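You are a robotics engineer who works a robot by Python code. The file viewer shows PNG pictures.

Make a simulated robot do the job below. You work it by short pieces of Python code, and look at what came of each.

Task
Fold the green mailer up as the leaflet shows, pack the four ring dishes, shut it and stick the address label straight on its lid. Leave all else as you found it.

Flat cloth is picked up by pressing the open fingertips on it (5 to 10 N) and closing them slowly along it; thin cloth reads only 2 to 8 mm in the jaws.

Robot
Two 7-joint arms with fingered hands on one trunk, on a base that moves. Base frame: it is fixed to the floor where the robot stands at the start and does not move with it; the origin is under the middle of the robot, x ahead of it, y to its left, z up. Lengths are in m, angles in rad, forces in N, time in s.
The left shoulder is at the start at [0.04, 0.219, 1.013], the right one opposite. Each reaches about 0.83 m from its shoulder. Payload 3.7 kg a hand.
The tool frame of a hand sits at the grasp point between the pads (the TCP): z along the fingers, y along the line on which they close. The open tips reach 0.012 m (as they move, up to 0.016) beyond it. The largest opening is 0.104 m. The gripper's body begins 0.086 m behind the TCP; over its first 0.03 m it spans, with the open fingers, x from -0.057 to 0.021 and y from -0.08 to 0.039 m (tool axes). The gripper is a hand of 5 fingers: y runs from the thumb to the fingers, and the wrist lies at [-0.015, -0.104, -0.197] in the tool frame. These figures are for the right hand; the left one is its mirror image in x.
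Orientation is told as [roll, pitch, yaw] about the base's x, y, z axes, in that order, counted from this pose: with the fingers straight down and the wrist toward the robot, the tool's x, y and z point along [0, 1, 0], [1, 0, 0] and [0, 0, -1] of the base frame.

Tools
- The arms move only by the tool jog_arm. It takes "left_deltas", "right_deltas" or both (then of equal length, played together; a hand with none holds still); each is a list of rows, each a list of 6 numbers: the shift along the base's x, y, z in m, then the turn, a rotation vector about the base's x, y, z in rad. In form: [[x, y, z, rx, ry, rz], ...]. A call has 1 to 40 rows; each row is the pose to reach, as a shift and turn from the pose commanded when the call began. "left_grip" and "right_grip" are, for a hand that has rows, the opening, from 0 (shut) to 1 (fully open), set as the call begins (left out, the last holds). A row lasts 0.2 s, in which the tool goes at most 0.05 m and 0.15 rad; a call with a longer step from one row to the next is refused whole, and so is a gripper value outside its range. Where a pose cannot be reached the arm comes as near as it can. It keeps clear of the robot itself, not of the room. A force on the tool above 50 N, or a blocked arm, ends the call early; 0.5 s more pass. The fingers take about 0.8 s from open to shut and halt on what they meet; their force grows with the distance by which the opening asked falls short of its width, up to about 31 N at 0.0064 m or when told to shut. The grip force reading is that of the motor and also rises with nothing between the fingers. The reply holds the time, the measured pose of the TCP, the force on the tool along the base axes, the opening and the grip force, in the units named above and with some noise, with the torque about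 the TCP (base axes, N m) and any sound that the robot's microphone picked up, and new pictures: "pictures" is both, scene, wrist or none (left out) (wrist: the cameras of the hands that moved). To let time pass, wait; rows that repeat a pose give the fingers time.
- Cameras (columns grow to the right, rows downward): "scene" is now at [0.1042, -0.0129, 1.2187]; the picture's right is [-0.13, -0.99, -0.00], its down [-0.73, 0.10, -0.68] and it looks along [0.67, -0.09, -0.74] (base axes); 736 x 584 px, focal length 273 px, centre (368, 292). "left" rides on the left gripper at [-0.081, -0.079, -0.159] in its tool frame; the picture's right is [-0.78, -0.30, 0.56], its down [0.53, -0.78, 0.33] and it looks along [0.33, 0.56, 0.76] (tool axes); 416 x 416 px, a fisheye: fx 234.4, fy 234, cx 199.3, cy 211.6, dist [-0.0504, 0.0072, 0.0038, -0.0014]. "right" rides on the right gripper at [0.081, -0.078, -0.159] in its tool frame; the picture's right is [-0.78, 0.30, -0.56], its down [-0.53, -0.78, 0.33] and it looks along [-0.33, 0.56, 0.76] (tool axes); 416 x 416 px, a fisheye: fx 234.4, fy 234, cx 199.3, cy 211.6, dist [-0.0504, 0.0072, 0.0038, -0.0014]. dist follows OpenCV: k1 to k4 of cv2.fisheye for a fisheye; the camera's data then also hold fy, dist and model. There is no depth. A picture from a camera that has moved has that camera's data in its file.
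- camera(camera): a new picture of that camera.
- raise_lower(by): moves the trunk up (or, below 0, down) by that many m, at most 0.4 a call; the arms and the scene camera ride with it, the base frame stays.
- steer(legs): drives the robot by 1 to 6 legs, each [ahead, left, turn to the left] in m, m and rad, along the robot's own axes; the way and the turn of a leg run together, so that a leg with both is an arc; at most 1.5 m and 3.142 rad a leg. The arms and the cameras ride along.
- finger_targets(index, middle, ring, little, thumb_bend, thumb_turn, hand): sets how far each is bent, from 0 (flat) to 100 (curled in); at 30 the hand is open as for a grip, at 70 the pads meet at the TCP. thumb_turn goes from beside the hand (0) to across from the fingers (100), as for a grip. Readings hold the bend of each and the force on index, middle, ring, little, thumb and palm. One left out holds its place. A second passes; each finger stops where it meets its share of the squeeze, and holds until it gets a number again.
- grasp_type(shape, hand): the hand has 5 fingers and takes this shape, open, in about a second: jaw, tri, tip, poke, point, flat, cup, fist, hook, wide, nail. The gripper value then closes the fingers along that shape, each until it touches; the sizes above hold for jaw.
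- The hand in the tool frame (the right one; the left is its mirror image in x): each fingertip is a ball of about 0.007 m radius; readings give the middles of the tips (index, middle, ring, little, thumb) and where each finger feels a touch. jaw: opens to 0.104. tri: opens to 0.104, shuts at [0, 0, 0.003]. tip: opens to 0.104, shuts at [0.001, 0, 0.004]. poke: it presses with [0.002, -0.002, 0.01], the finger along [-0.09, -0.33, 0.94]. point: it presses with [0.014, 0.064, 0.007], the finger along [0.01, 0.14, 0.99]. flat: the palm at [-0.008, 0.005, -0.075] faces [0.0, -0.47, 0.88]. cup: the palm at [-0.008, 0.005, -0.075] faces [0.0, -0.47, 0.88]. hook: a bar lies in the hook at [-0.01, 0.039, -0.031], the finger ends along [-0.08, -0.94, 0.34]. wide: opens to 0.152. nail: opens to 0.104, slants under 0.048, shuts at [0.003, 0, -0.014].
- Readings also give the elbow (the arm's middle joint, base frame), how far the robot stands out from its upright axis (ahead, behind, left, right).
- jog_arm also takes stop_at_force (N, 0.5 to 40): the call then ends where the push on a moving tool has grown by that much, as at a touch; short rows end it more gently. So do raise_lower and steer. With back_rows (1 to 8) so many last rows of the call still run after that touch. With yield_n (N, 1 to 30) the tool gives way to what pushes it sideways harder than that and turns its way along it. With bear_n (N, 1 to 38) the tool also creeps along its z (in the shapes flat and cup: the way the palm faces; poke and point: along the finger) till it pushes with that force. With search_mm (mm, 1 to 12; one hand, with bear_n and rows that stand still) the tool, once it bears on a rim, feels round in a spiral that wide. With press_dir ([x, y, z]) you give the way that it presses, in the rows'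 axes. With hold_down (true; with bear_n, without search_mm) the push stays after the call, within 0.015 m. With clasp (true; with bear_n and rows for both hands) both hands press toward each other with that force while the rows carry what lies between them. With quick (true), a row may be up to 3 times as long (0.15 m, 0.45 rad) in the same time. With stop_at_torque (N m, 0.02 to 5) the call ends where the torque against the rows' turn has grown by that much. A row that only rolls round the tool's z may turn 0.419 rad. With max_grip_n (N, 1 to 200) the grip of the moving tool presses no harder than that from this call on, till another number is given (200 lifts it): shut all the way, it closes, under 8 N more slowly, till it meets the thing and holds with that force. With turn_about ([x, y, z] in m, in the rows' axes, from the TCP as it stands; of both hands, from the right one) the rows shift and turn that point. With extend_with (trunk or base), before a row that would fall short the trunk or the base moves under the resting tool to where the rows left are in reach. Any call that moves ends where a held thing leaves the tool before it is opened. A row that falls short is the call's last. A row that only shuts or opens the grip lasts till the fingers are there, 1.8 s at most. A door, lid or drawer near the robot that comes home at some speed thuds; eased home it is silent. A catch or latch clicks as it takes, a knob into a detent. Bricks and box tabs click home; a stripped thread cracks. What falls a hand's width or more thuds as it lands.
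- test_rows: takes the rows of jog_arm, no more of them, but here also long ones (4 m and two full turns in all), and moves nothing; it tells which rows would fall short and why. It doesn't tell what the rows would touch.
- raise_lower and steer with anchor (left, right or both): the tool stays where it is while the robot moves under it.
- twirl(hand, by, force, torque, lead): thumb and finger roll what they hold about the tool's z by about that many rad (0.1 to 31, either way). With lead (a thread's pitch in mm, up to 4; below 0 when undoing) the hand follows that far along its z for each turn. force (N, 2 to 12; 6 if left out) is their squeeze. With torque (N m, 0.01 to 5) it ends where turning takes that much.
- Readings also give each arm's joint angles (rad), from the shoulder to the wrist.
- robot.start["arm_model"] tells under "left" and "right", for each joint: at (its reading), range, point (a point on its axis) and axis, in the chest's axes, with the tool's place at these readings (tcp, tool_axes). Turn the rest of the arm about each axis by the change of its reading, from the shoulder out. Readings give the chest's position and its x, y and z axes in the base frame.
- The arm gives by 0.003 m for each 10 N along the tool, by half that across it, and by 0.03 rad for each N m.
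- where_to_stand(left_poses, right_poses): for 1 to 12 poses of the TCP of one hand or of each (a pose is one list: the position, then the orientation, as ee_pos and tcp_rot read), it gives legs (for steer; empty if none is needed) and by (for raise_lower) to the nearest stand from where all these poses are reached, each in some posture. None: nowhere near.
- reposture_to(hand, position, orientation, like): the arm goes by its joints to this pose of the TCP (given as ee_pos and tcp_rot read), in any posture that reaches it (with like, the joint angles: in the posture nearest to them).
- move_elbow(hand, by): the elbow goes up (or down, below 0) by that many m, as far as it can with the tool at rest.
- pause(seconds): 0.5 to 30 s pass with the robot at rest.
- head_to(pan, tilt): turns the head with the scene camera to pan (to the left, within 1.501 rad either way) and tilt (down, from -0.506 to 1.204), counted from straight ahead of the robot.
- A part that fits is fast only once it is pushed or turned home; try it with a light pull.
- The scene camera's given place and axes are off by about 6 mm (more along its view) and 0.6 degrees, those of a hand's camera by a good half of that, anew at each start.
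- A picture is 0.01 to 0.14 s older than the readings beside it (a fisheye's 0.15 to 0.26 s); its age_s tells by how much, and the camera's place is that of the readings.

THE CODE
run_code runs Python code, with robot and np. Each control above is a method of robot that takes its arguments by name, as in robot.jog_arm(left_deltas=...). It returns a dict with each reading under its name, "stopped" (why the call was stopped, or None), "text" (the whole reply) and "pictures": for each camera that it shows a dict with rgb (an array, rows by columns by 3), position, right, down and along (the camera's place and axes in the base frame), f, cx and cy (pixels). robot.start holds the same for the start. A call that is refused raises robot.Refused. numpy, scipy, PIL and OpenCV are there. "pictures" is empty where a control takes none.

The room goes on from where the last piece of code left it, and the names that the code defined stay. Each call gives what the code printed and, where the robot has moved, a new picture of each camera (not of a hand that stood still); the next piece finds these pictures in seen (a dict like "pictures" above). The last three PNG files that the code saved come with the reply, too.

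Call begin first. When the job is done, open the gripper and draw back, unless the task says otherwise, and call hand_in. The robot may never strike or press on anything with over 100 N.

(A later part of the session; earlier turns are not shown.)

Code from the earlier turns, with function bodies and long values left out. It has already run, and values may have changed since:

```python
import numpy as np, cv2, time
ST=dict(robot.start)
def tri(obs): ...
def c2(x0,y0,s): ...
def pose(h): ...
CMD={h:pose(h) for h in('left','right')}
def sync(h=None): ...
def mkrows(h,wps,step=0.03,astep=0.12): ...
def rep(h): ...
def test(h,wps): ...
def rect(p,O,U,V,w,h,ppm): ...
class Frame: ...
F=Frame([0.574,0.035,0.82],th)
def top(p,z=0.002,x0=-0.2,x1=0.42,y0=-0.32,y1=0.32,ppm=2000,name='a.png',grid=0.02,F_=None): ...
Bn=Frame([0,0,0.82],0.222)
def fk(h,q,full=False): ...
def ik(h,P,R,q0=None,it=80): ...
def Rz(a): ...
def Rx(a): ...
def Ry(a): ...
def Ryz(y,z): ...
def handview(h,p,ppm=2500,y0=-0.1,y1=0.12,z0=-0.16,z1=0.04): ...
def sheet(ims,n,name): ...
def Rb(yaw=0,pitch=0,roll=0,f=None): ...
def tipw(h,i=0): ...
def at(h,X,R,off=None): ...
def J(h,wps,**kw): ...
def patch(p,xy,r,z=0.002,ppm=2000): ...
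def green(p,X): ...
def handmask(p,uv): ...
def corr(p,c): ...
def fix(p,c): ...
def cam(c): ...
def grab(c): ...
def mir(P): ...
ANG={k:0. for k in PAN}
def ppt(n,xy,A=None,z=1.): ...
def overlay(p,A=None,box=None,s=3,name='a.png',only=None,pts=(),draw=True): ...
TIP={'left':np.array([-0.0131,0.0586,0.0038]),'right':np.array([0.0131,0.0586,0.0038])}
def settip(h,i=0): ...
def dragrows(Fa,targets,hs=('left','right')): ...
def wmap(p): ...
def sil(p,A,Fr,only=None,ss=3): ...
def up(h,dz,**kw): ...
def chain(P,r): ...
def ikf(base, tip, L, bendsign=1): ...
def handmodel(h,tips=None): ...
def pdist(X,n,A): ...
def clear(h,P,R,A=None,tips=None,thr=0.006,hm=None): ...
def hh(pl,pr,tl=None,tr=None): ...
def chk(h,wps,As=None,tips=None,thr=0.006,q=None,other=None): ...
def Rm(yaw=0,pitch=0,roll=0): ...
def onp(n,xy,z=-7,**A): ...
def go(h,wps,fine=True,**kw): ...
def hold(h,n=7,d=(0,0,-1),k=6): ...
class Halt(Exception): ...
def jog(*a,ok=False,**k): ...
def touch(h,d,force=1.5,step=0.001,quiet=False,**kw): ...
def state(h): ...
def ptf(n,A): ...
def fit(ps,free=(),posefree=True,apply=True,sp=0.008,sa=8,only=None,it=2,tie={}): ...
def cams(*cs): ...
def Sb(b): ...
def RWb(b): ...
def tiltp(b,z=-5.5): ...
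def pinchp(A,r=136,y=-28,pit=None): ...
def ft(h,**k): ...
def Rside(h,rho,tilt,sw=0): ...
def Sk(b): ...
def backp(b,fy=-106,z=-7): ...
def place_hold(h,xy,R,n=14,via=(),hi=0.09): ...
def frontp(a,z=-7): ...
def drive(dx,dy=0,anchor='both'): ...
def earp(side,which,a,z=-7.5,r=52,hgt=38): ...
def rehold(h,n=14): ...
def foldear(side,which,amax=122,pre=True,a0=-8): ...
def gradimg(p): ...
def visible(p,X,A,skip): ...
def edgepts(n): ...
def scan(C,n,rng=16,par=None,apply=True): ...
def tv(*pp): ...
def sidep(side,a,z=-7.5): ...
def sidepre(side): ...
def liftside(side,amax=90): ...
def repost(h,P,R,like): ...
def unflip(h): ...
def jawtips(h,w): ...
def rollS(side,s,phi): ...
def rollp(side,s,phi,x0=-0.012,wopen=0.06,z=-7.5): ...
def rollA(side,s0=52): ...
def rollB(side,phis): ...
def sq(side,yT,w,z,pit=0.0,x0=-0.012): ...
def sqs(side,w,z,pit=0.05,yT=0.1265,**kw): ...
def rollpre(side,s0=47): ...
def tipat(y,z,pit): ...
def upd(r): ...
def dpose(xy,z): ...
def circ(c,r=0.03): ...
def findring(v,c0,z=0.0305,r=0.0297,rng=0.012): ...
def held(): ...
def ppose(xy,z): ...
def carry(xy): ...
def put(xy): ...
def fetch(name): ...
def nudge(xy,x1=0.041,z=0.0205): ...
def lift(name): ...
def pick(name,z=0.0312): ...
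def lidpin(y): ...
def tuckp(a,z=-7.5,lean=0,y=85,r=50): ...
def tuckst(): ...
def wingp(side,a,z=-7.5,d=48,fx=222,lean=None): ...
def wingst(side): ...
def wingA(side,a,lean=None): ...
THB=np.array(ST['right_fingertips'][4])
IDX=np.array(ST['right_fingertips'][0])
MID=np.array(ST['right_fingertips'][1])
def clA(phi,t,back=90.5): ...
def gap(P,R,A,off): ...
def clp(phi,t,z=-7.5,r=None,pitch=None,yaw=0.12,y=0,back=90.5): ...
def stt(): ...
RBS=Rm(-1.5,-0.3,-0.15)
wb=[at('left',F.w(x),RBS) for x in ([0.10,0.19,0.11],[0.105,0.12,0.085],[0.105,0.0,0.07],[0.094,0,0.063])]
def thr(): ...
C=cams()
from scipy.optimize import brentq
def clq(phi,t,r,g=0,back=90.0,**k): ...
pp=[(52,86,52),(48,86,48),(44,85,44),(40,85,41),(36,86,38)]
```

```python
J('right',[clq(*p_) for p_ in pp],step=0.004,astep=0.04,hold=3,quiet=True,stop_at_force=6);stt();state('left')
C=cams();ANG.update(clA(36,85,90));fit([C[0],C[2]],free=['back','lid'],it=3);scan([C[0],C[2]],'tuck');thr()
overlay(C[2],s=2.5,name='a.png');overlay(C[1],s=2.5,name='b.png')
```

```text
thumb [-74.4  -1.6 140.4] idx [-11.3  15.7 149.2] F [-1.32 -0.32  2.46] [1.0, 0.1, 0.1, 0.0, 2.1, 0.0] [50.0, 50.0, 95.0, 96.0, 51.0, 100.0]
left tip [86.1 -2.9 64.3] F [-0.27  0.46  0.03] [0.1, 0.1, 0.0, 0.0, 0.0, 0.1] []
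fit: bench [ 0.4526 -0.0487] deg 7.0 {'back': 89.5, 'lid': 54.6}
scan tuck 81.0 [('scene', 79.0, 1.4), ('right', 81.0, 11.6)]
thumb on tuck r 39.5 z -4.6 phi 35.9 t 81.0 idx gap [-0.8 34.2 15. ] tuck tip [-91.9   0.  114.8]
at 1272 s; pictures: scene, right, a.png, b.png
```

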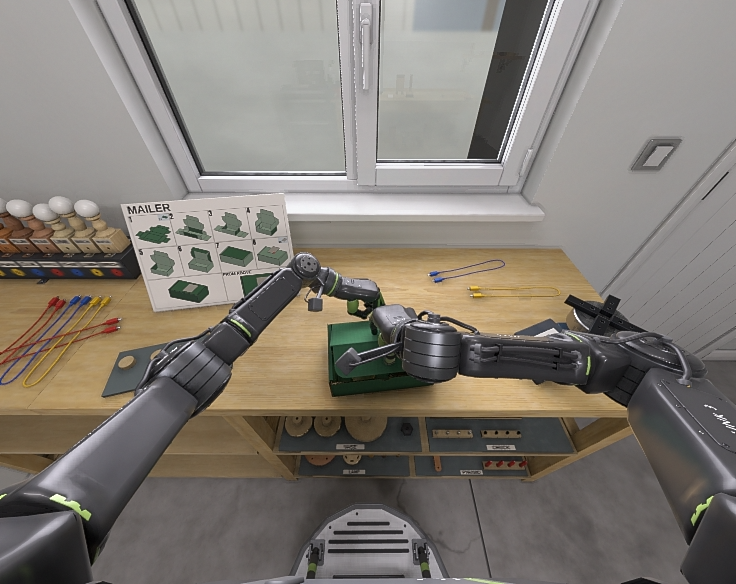

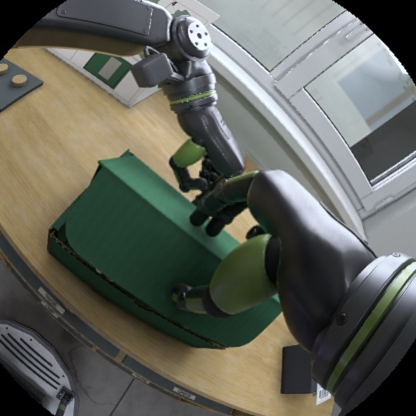

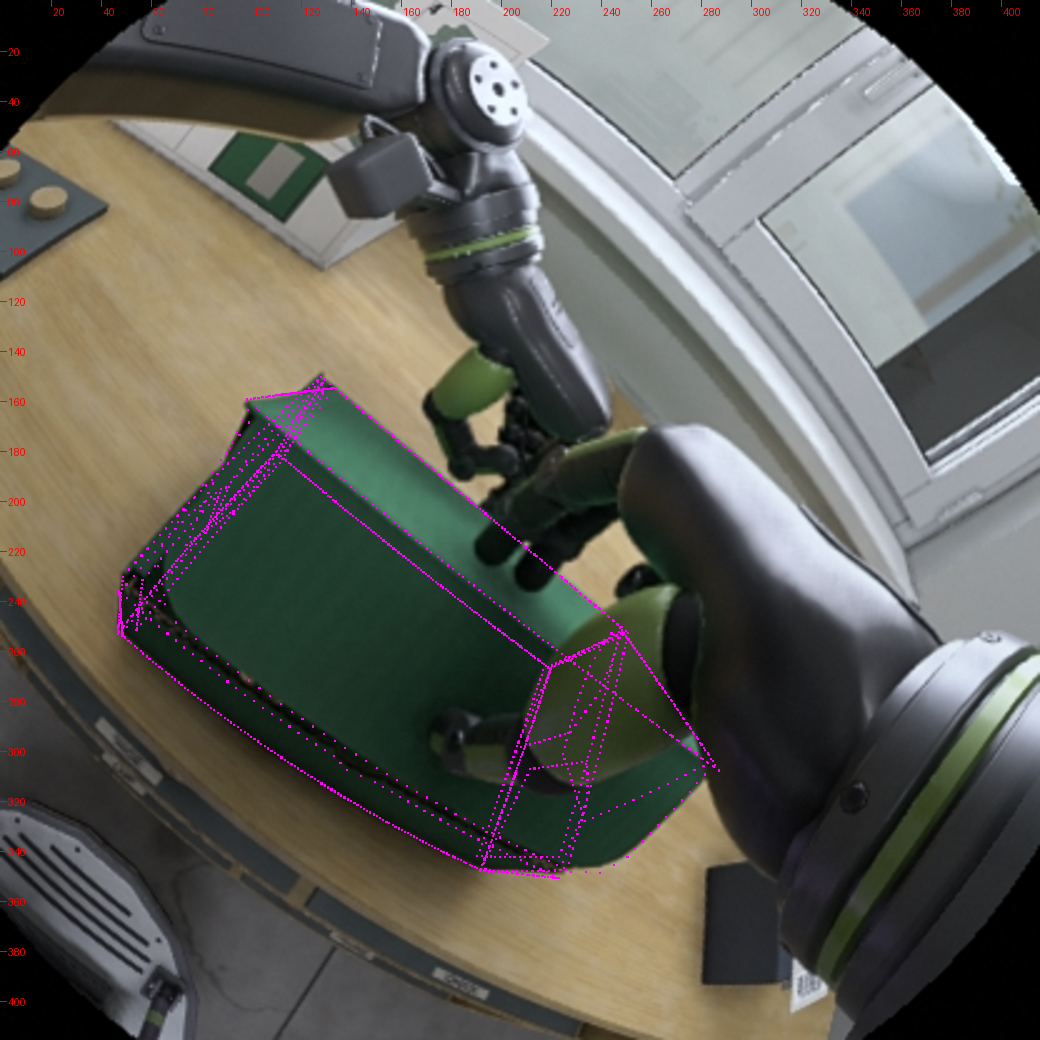

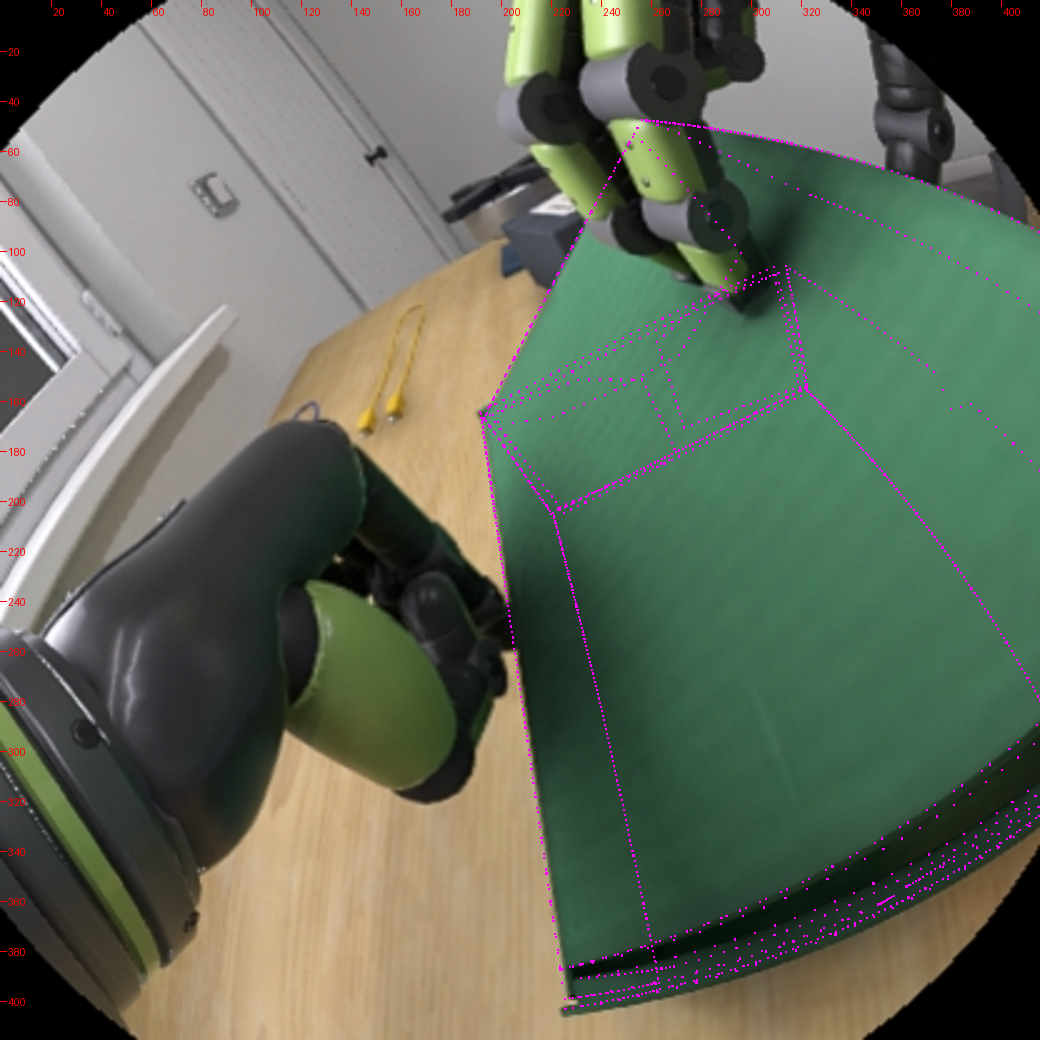

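```python
J('right',[clq(*p_,z=-4.2) for p_ in [(35,87,39),(34,92,38.5),(33,97,38),(32,101,37.5),(31,103,37)]],step=0.002,astep=0.03,hold=3,quiet=True,stop_at_force=9);stt();state('left')
C=cams();ANG.update(clA(31,100,90));fit([C[0],C[2]],free=['back','lid'],it=3);scan([C[0],C[2]],'tuck',rng=12);scan([C[0],C[2]],'front',rng=7,apply=False);thr()
overlay(C[2],box=(30,120,300,370),s=4,name='a.png');overlay(C[2],box=(30,120,300,370),s=4,name='b.png',draw=False)
```

```text
thumb [-68.1  -1.4 118.3] idx [ -5.1  15.9 133.4] F [-3.82  0.07  2.23] [1.0, 0.1, 0.1, 0.0, 3.9, 0.1] [50.0, 50.0, 95.0, 96.0, 50.0, 100.0]
left tip [87.  -2.9 61.5] F [ 2.63  0.13 -0.03] [2.7, 0.0, 0.1, 0.0, 0.0, 0.0] [[-0.0086, 0.0012, 0.0019]]
fit: bench [ 0.4568 -0.0477] deg 6.8 {'back': 90.8, 'lid': 59.1}
scan tuck 98.0 [('scene', 88.0, 0.1), ('right', 99.0, 10.5)]
scan front 88.0 [('scene', 86.0, 0.1), ('right', 89.0, 9.6)]
thumb on tuck r 36.6 z -4.2 phi 30.1 t 98.0 idx gap [-0.8 46.8 15.3] tuck tip [-79.4   0.   87.2]
at 1276 s; pictures: scene, right, a.png, b.png
```

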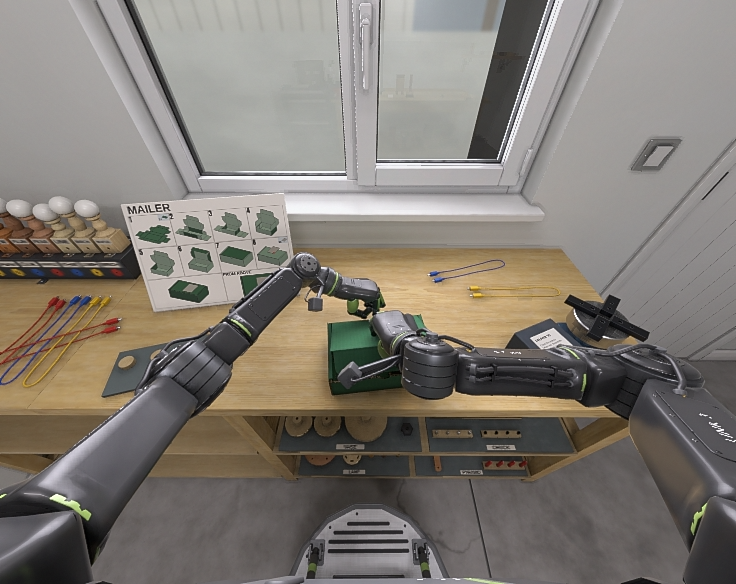

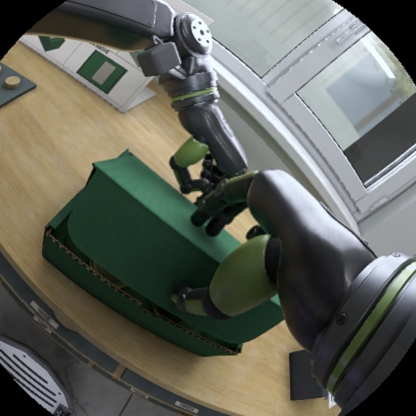

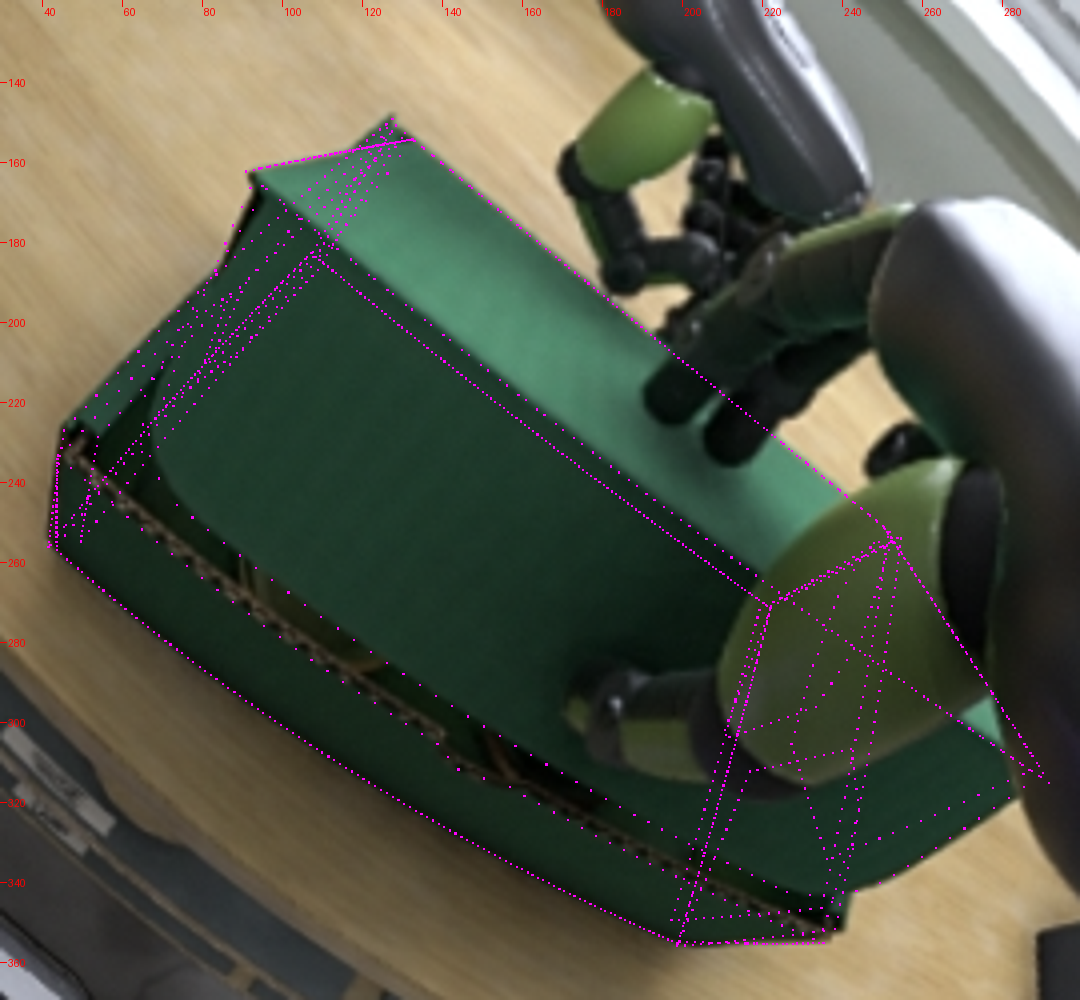

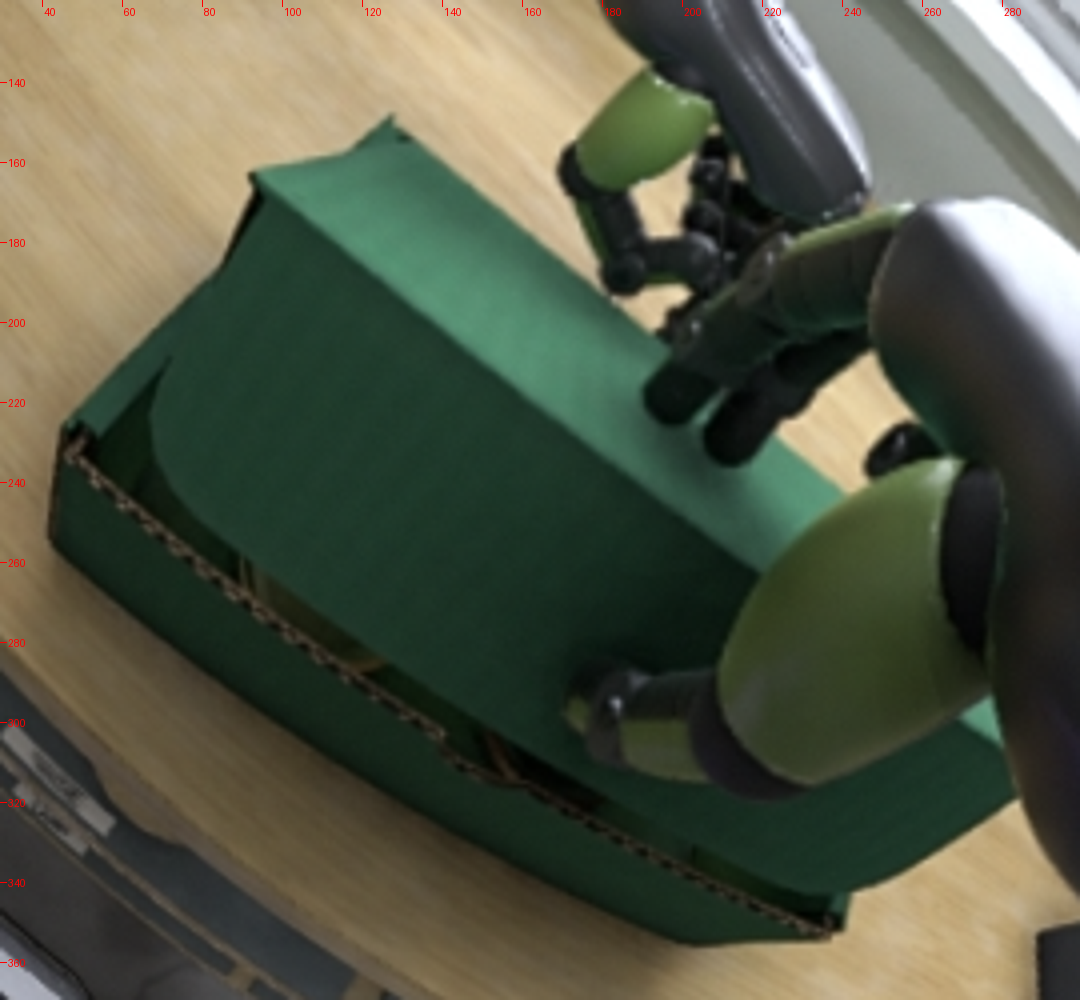

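```python
J('right',[clq(*p_,z=-4.0,back=90.5) for p_ in [(30,101,36.5),(29.5,105,36),(28.5,105,36),(27.5,105,36)]],step=0.002,astep=0.03,hold=3,quiet=True,stop_at_force=4);stt();state('left')
C=cams();ANG.update(clA(27.5,104,90.5));fit([C[0],C[2]],free=['back','lid'],it=3);scan([C[2]],'tuck',rng=8);scan([C[0],C[2]],'front',rng=7,apply=False);thr()
overlay(C[2],box=(30,120,300,370),s=4,name='a.png');overlay(C[2],box=(30,120,300,370),s=4,name='b.png',draw=False)
```

```text
thumb [-70.1  -1.6 110.3] idx [ -7.1  15.  127. ] F [-3.11  0.08  2.12] [1.6, 0.2, 0.0, 0.0, 3.6, 0.0] [49.0, 50.0, 95.0, 96.0, 51.0, 100.0]
left tip [84.4 -2.1 63.2] F [ 3.35 -0.21  0.17] [2.2, 0.0, 0.1, 0.0, 0.0, 0.0] [[-0.0081, 0.0018, 0.0041]]
fit: bench [ 0.4581 -0.0487] deg 6.7 {'back': 89.9, 'lid': 63.1}
scan tuck 96.0 [('right', 96.0, 10.8)]
scan front 89.0 [('scene', 78.0, 0.0), ('right', 89.0, 13.5)]
thumb on tuck r 35.7 z -0.7 phi 26.9 t 96.0 idx gap [ 0.3 49.5 16.6] tuck tip [-81.    0.   79.4]
at 1280 s; pictures: scene, right, a.png, b.png
```

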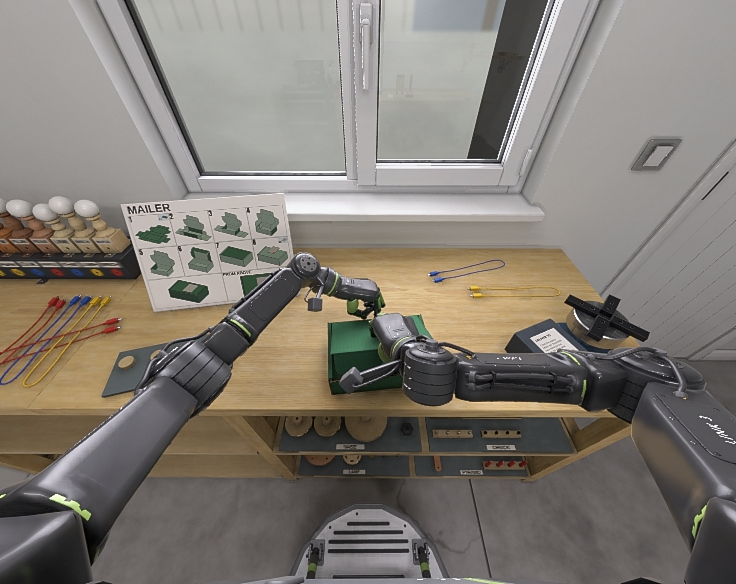

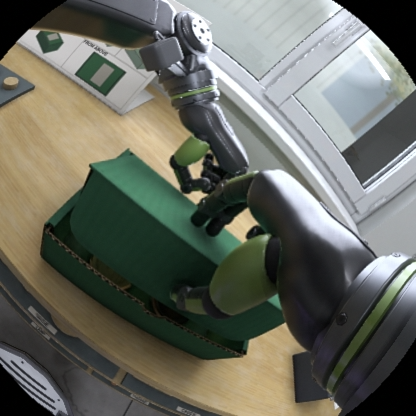

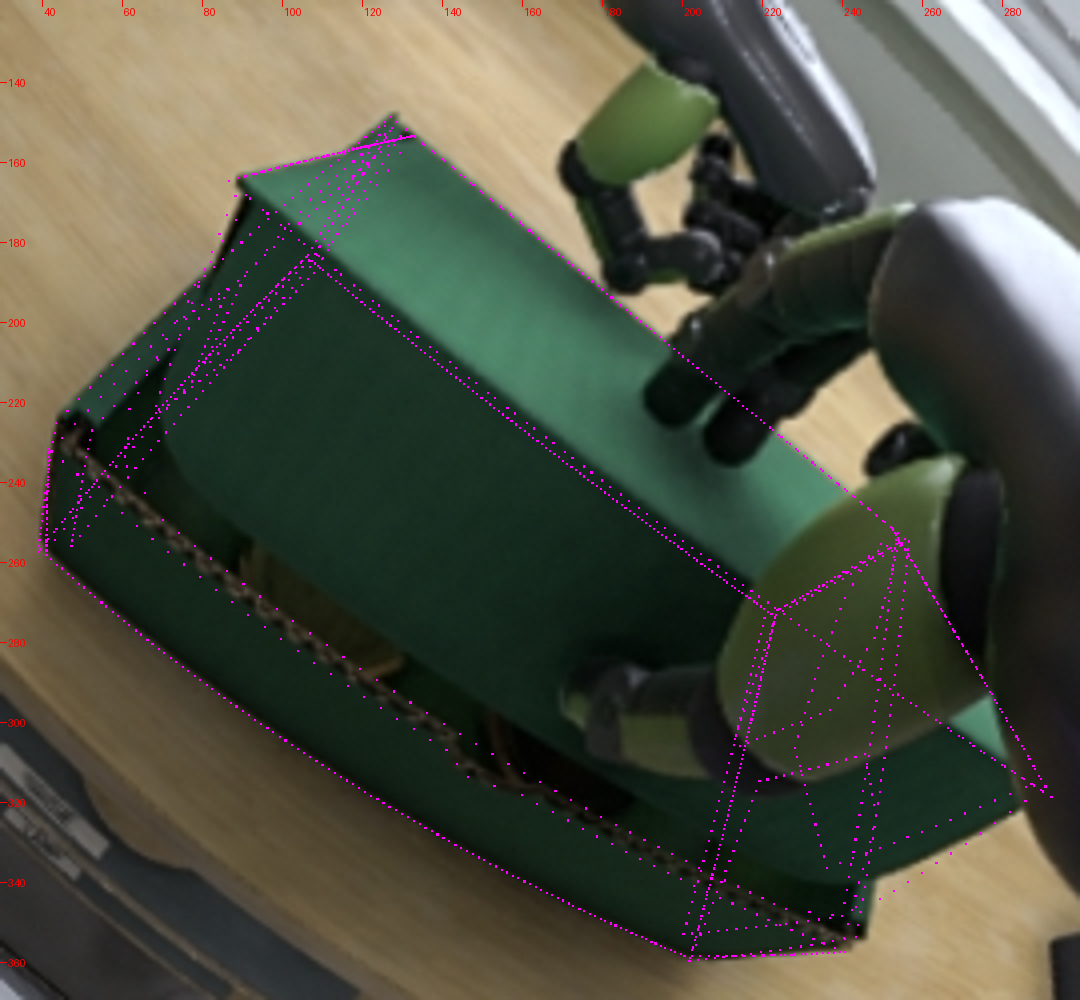

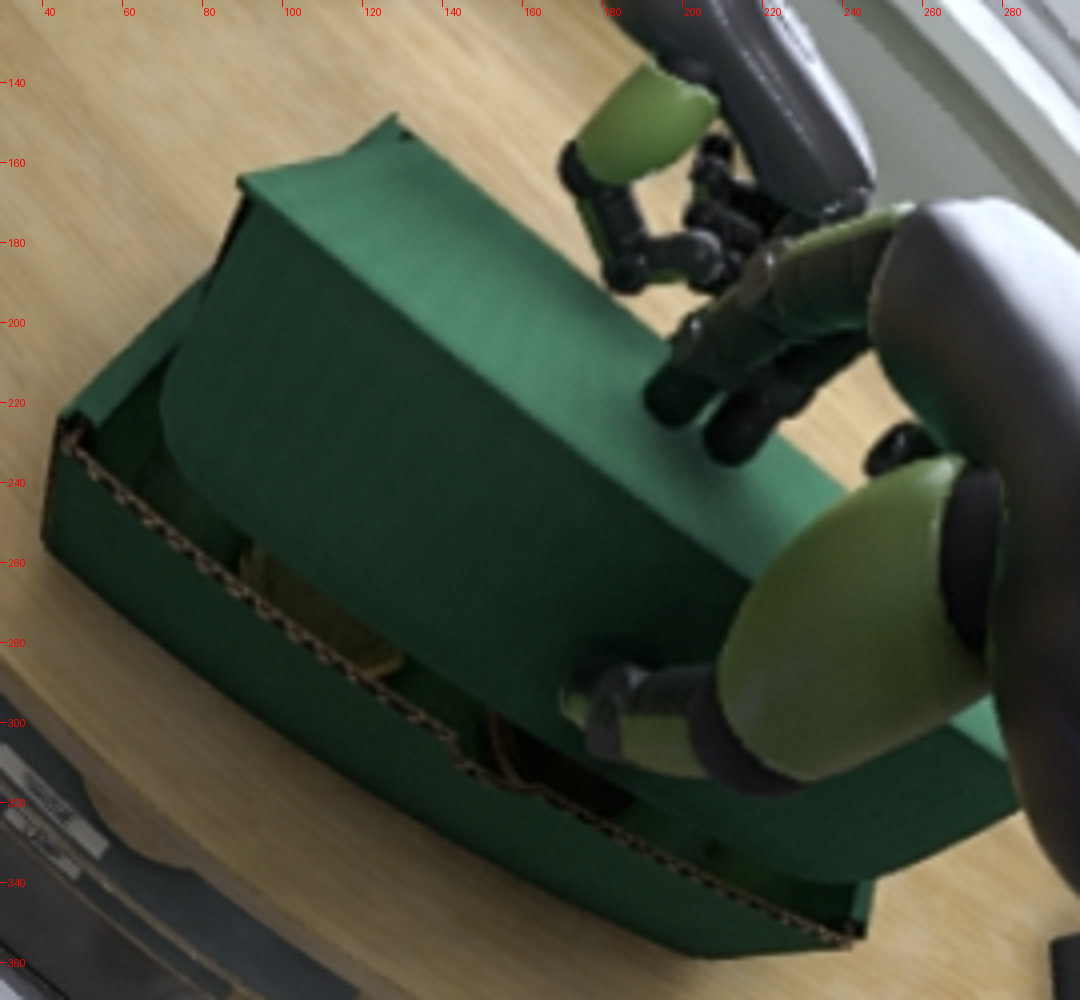

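```python
F.set(Bn.w([0.4570,-0.048,0]),Bn.th+np.radians(6.8))
J('right',[clq(*p_,z=-4.0,back=90.5) for p_ in [(26,105,36),(24,104,35.5),(22,103,35),(19,101,34)]],step=0.002,astep=0.03,hold=3,quiet=True,stop_at_force=4);stt();state('left')
C=cams();ANG.update(clA(19,101,90.5));fit([C[0],C[2]],free=['back','lid'],it=3,apply=False);thr()
overlay(C[2],box=(20,120,310,380),s=3.8,name='b.png',draw=False)
```

```text
thumb [-73.7  -2.4  91.7] idx [-13.7  14.6 117.1] F [-1.81 -0.11  1.84] [0.8, 1.8, 0.0, 0.0, 2.7, 0.1] [50.0, 50.0, 95.0, 96.0, 50.0, 100.0]
left tip [83.1 -1.1 62.8] F [1.58 0.45 0.54] [1.4, 0.1, 0.0, 0.0, 0.0, 0.1] [[-0.008, 0.0004, 0.003]]
fit: bench [ 0.4564 -0.0472] deg 8.3 {'back': 91.0, 'lid': 69.5}
thumb on tuck r 32.9 z -2.8 phi 19.0 t 101 idx gap [ 1.4 51.4 12.1] tuck tip [-74.9   0.   56.5]
at 1284 s; pictures: scene, right, b.png
```

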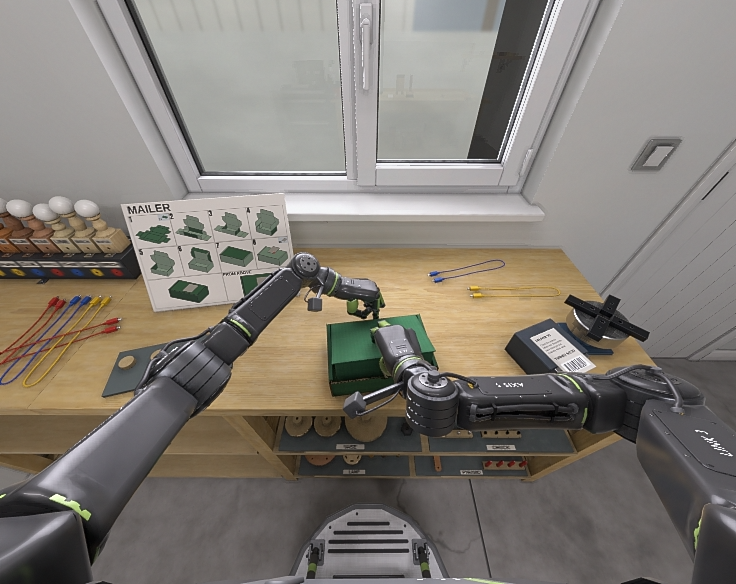

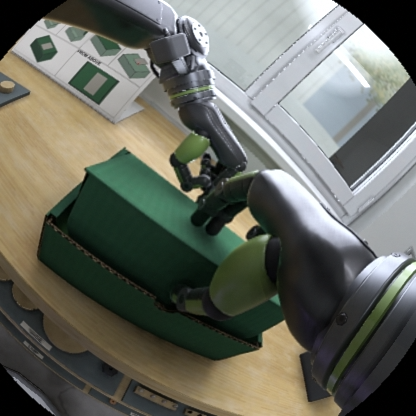

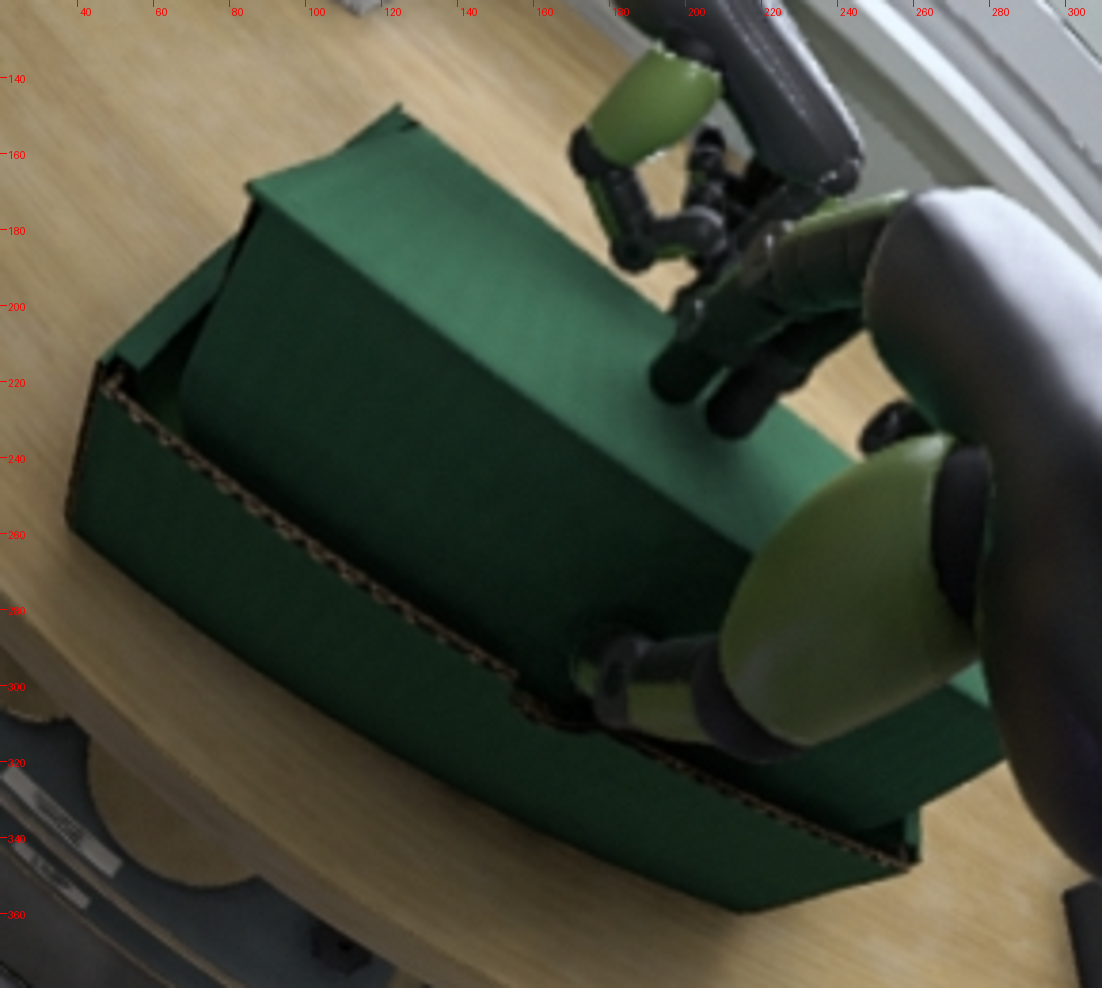

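```python
J('right',[clq(*p_,z=-4.5,back=90.5) for p_ in [(17.5,99,31),(16,97,28)]],step=0.002,astep=0.03,hold=2,quiet=True,stop_at_force=4);stt()
ft('right',thumb_bend=40);stt()
ft('right',thumb_bend=28);stt();state('left')
C=cams();ANG.update(clA(16,92,90.5));ANG['front']=81;fit([C[0],C[2]],free=['back','lid'],it=3);scan([C[0],C[2]],'front',rng=10);thr()
overlay(C[2],box=(20,120,310,380),s=3.8,name='b.png')
```

```text
thumb [-76.9  -1.6  89.7] idx [-16.5  15.1 110.9] F [-2.12  0.71  2.28] [0.5, 3.3, 0.0, 0.0, 2.7, 0.0] [51.0, 50.0, 95.0, 96.0, 51.0, 100.0]
right [51.0, 50.0, 95.0, 96.0, 40.0, 100.0] [[0.0091, 0.0322, 0.0038], [-0.0085, 0.0327, 0.0037], [-0.0247, -0.0067, -0.0553], [-0.0371, -0.0076, -0.0608], [-0.0025, -0.0491, 0.0026]]
thumb [-92.1  -7.1  84.9] idx [-16.7  13.6 110.2] F [-0.15  0.09  1.24] [0.6, 0.7, 0.0, 0.0, 0.0, 0.0] [51.0, 50.0, 95.0, 96.0, 40.0, 100.0]
right [51.0, 50.0, 95.0, 96.0, 35.0, 100.0] [[0.0091, 0.0322, 0.0038], [-0.0085, 0.0327, 0.0037], [-0.0247, -0.0067, -0.0553], [-0.0371, -0.0076, -0.0608], [-0.0029, -0.0601, 0.0012]]
thumb [-102.6   -8.3   82.3] idx [-16.6  14.1 109.9] F [ 0.66 -0.74  2.29] [0.7, 1.7, 0.0, 0.0, 0.0, 0.1] [51.0, 50.0, 95.0, 96.0, 35.0, 100.0]
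left tip [82.7 -1.9 62.3] F [ 0.29  0.   -0.18] [0.1, 0.0, 0.1, 0.1, 0.0, 0.1] []
fit: bench [ 0.4565 -0.0454] deg 8.5 {'back': 90.9, 'lid': 73.2}
scan front 88.0 [('scene', 87.0, 0.7), ('right', 88.0, 11.9)]
thumb on tuck r 41.2 z -24.2 phi 16.0 t 92 idx gap [-0.2 52.  11.9] tuck tip [-84.7   0.   50.2]
at 1289 s; pictures: scene, right, b.png
```

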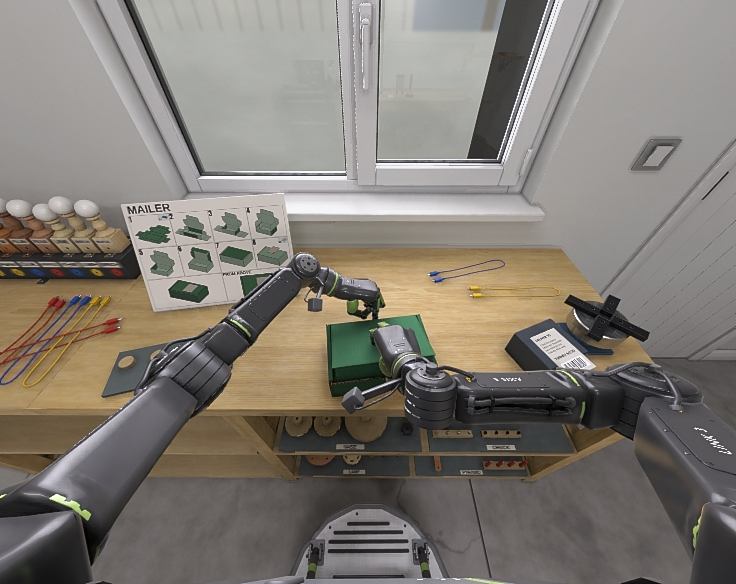

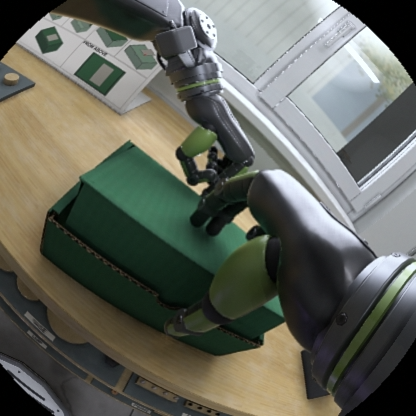

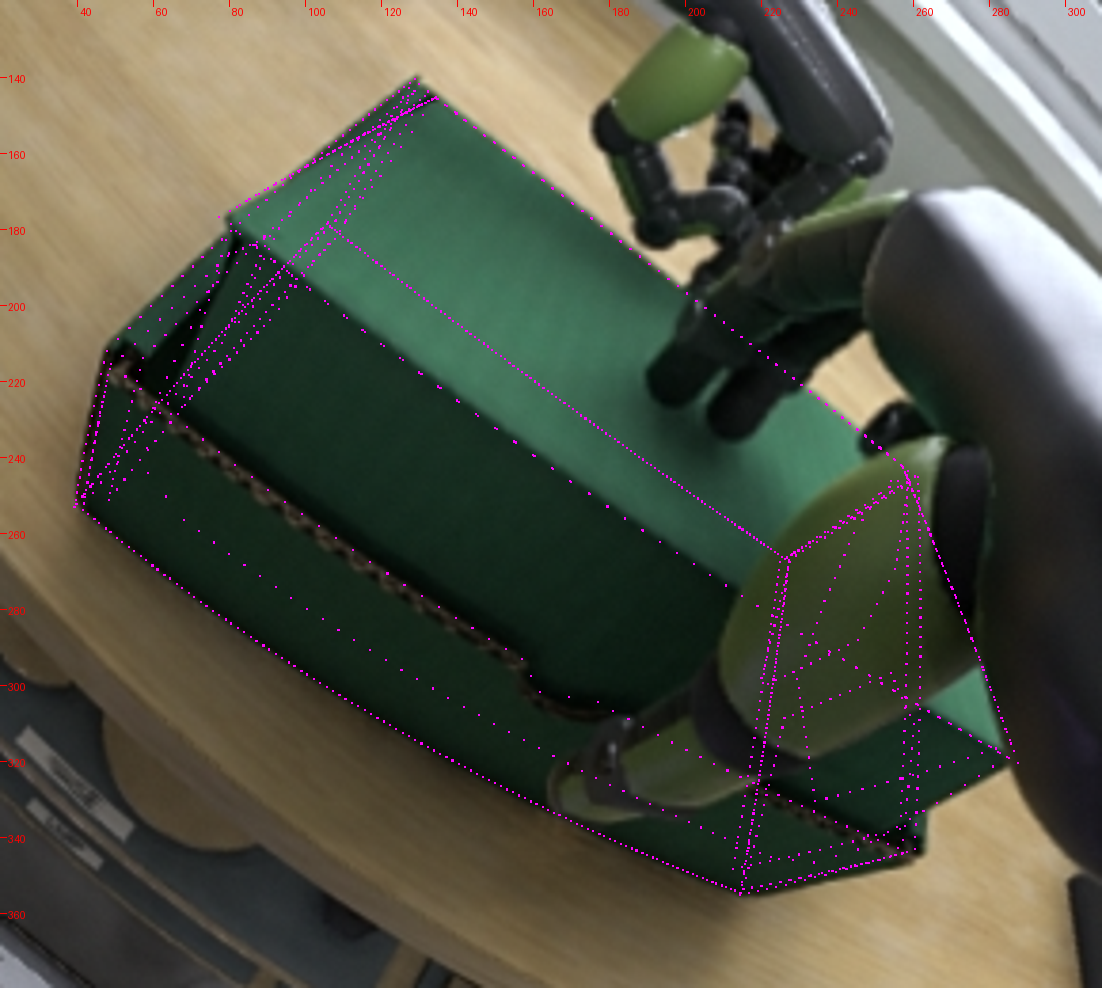

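```python
ANG['front']=87
settip('right')
Rc=CMD['right'][1]
X=F.l(CMD['right'][0]+Rc@TIP['right']);Rl,tl=ptf('lid',ANG);xl=Rl.T@(X-tl)*1000;print(xl)
def lidp(phi,fx=xl[0],y=xl[1],z=xl[2],pitch=None):
    return at('right',onp('lid',(fx,y),z=z,**clA(phi,90,90.5)),Rm(0.12,pitch,0) if pitch is not None else Rc)
chk('right',[lidp(a) for a in(16,8,0)],[clA(a,90) for a in(16,8,0)],thr=0.015,other=pose('left'))
for seg in ((14,12,10),(8,6),(4,3)):
    J('right',[lidp(a) for a in seg],step=0.002,hold=3,quiet=True,stop_at_force=6);stt()
C=cams();ANG.update(clA(3,89,90.5));fit([C[0],C[2]],free=['back','lid'],it=3);scan([C[0],C[2]],'front',rng=10);thr()
overlay(C[2],box=(20,120,310,380),s=3.8,name='b.png',draw=False)
```

```text
[248.3084  14.1753  -7.2106]
0 ok [ 0.9  0.6 -1.5  2.2 -0.  -1.4  1.4] {'index/lid': 0, 'middle/lid': 1} (0.075, 'index', 'middle')
1 ok [ 0.9  0.6 -1.5  2.2 -0.1 -1.4  1.4] {'index/lid': 0, 'middle/lid': 1} (0.078, 'index', 'middle')
2 ok [ 0.9  0.6 -1.6  2.2 -0.1 -1.4  1.4] {'index/lid': 0, 'middle/lid': 0} (0.079, 'index', 'middle')
thumb [-104.3   -7.4   71.6] idx [-17.6  12.7  99.2] F [ 0.39 -0.05  1.96] [0.2, 1.7, 0.0, 0.0, 0.1, 0.0] [51.0, 49.0, 95.0, 96.0, 35.0, 100.0]
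thumb [-106.4   -5.7   66.8] idx [-19.7  14.2  94.4] F [ 0.63 -0.56  1.76] [0.0, 1.4, 0.0, 0.1, 0.1, 0.0] [51.0, 49.0, 95.0, 96.0, 35.0, 100.0]
thumb [-108.8   -4.9   60.8] idx [-22.2  15.1  88.4] F [0.74 0.12 1.99] [0.0, 1.8, 0.0, 0.0, 0.1, 0.1] [51.0, 49.0, 95.0, 96.0, 35.0, 100.0]
fit: bench [ 0.454 -0.046] deg 8.8 {'back': 89.4, 'lid': 86.6}
scan front 89.0 [('scene', 95.0, 1.5), ('right', 89.0, 8.5)]
thumb on tuck r 27.5 z -31.1 phi 4.0 t 89 idx gap [-1.9 52.1 15.4] tuck tip [-77.8   0.   17.7]
at 1295 s; pictures: scene, right, b.png
```

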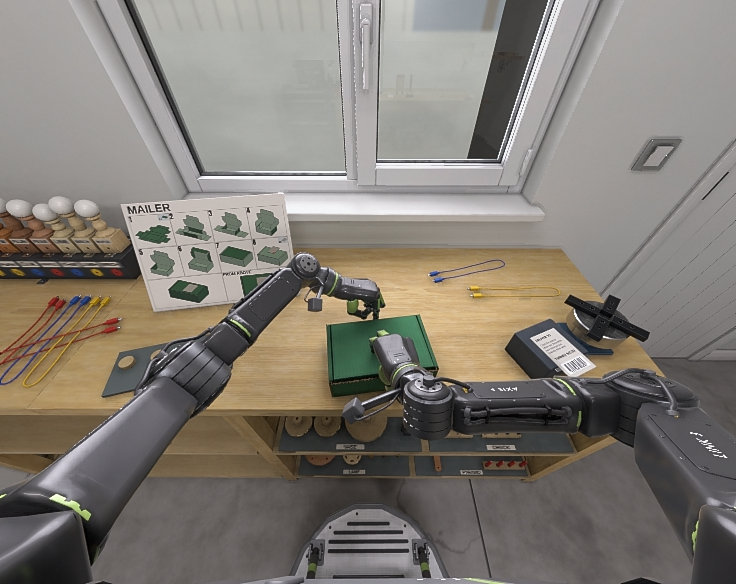

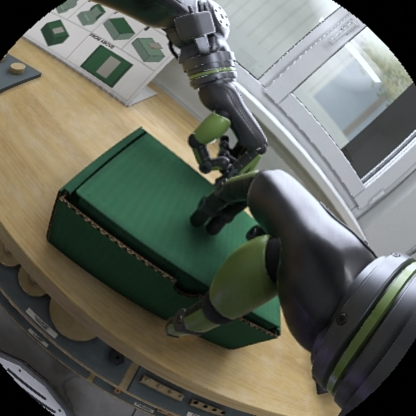

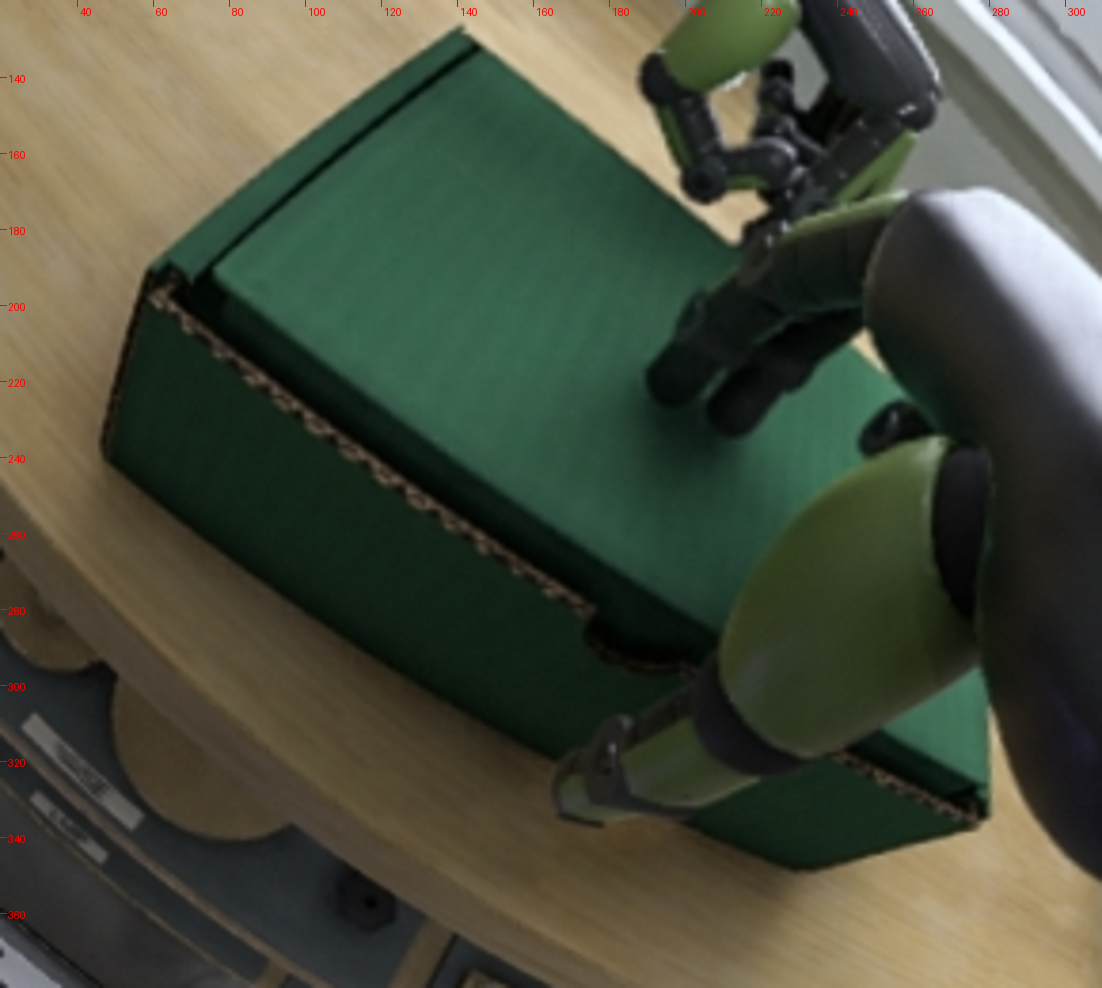

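```python
for i in range(3):
    r=touch('right',[0,0,-0.004],force=2.5,quiet=True);upd(robot.pause(seconds=0.5));stt();print(r['stopped'])
    if r['stopped'] or np.array(ST['right_mean force'])[2]>5:break
C=cams();ANG.update(clA(0,89,90));fit([C[0],C[2]],free=['back','lid'],it=3);thr()
overlay(C[2],box=(20,100,310,380),s=3.5,name='a.png',draw=False)
overlay(C[1],s=2.5,name='b.png',draw=False)
```

```text
thumb [-106.6   -4.2   57.5] idx [-19.8  15.4  85.1] F [0.35 0.04 1.59] [0.1, 1.5, 0.0, 0.0, 0.0, 0.0] [51.0, 49.0, 95.0, 96.0, 35.0, 100.0]
None
thumb [-105.2   -6.3   54.9] idx [-18.5  13.4  82.5] F [ 0.11 -0.04  2.17] [0.1, 2.1, 0.0, 0.1, 0.0, 0.1] [51.0, 50.0, 95.0, 96.0, 35.0, 100.0]
None
STOP stopped in row 4 (right hand): the force on the tool changed by as much as was asked 
thumb [-104.9   -6.5   55.9] idx [-17.9  12.8  82.9] F [-0.04  0.44  0.27] [0.0, 0.0, 0.1, 0.1, 0.1, 0.0] [51.0, 50.0, 95.0, 96.0, 35.0, 100.0]
stopped in row 4 (right hand): the force on the tool changed by as much as was asked; the commanded pose now lies on the row's line, as far along as the tool got
fit: bench [ 0.4547 -0.0466] deg 8.3 {'back': 90.3, 'lid': 97.2}
thumb on tuck r -4.4 z -32.2 phi -7.5 t 89 idx gap [11.9 56.5 13.6] tuck tip [-64.4   0.  -12.1]
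at 1300 s; pictures: scene, right, a.png, b.png
```

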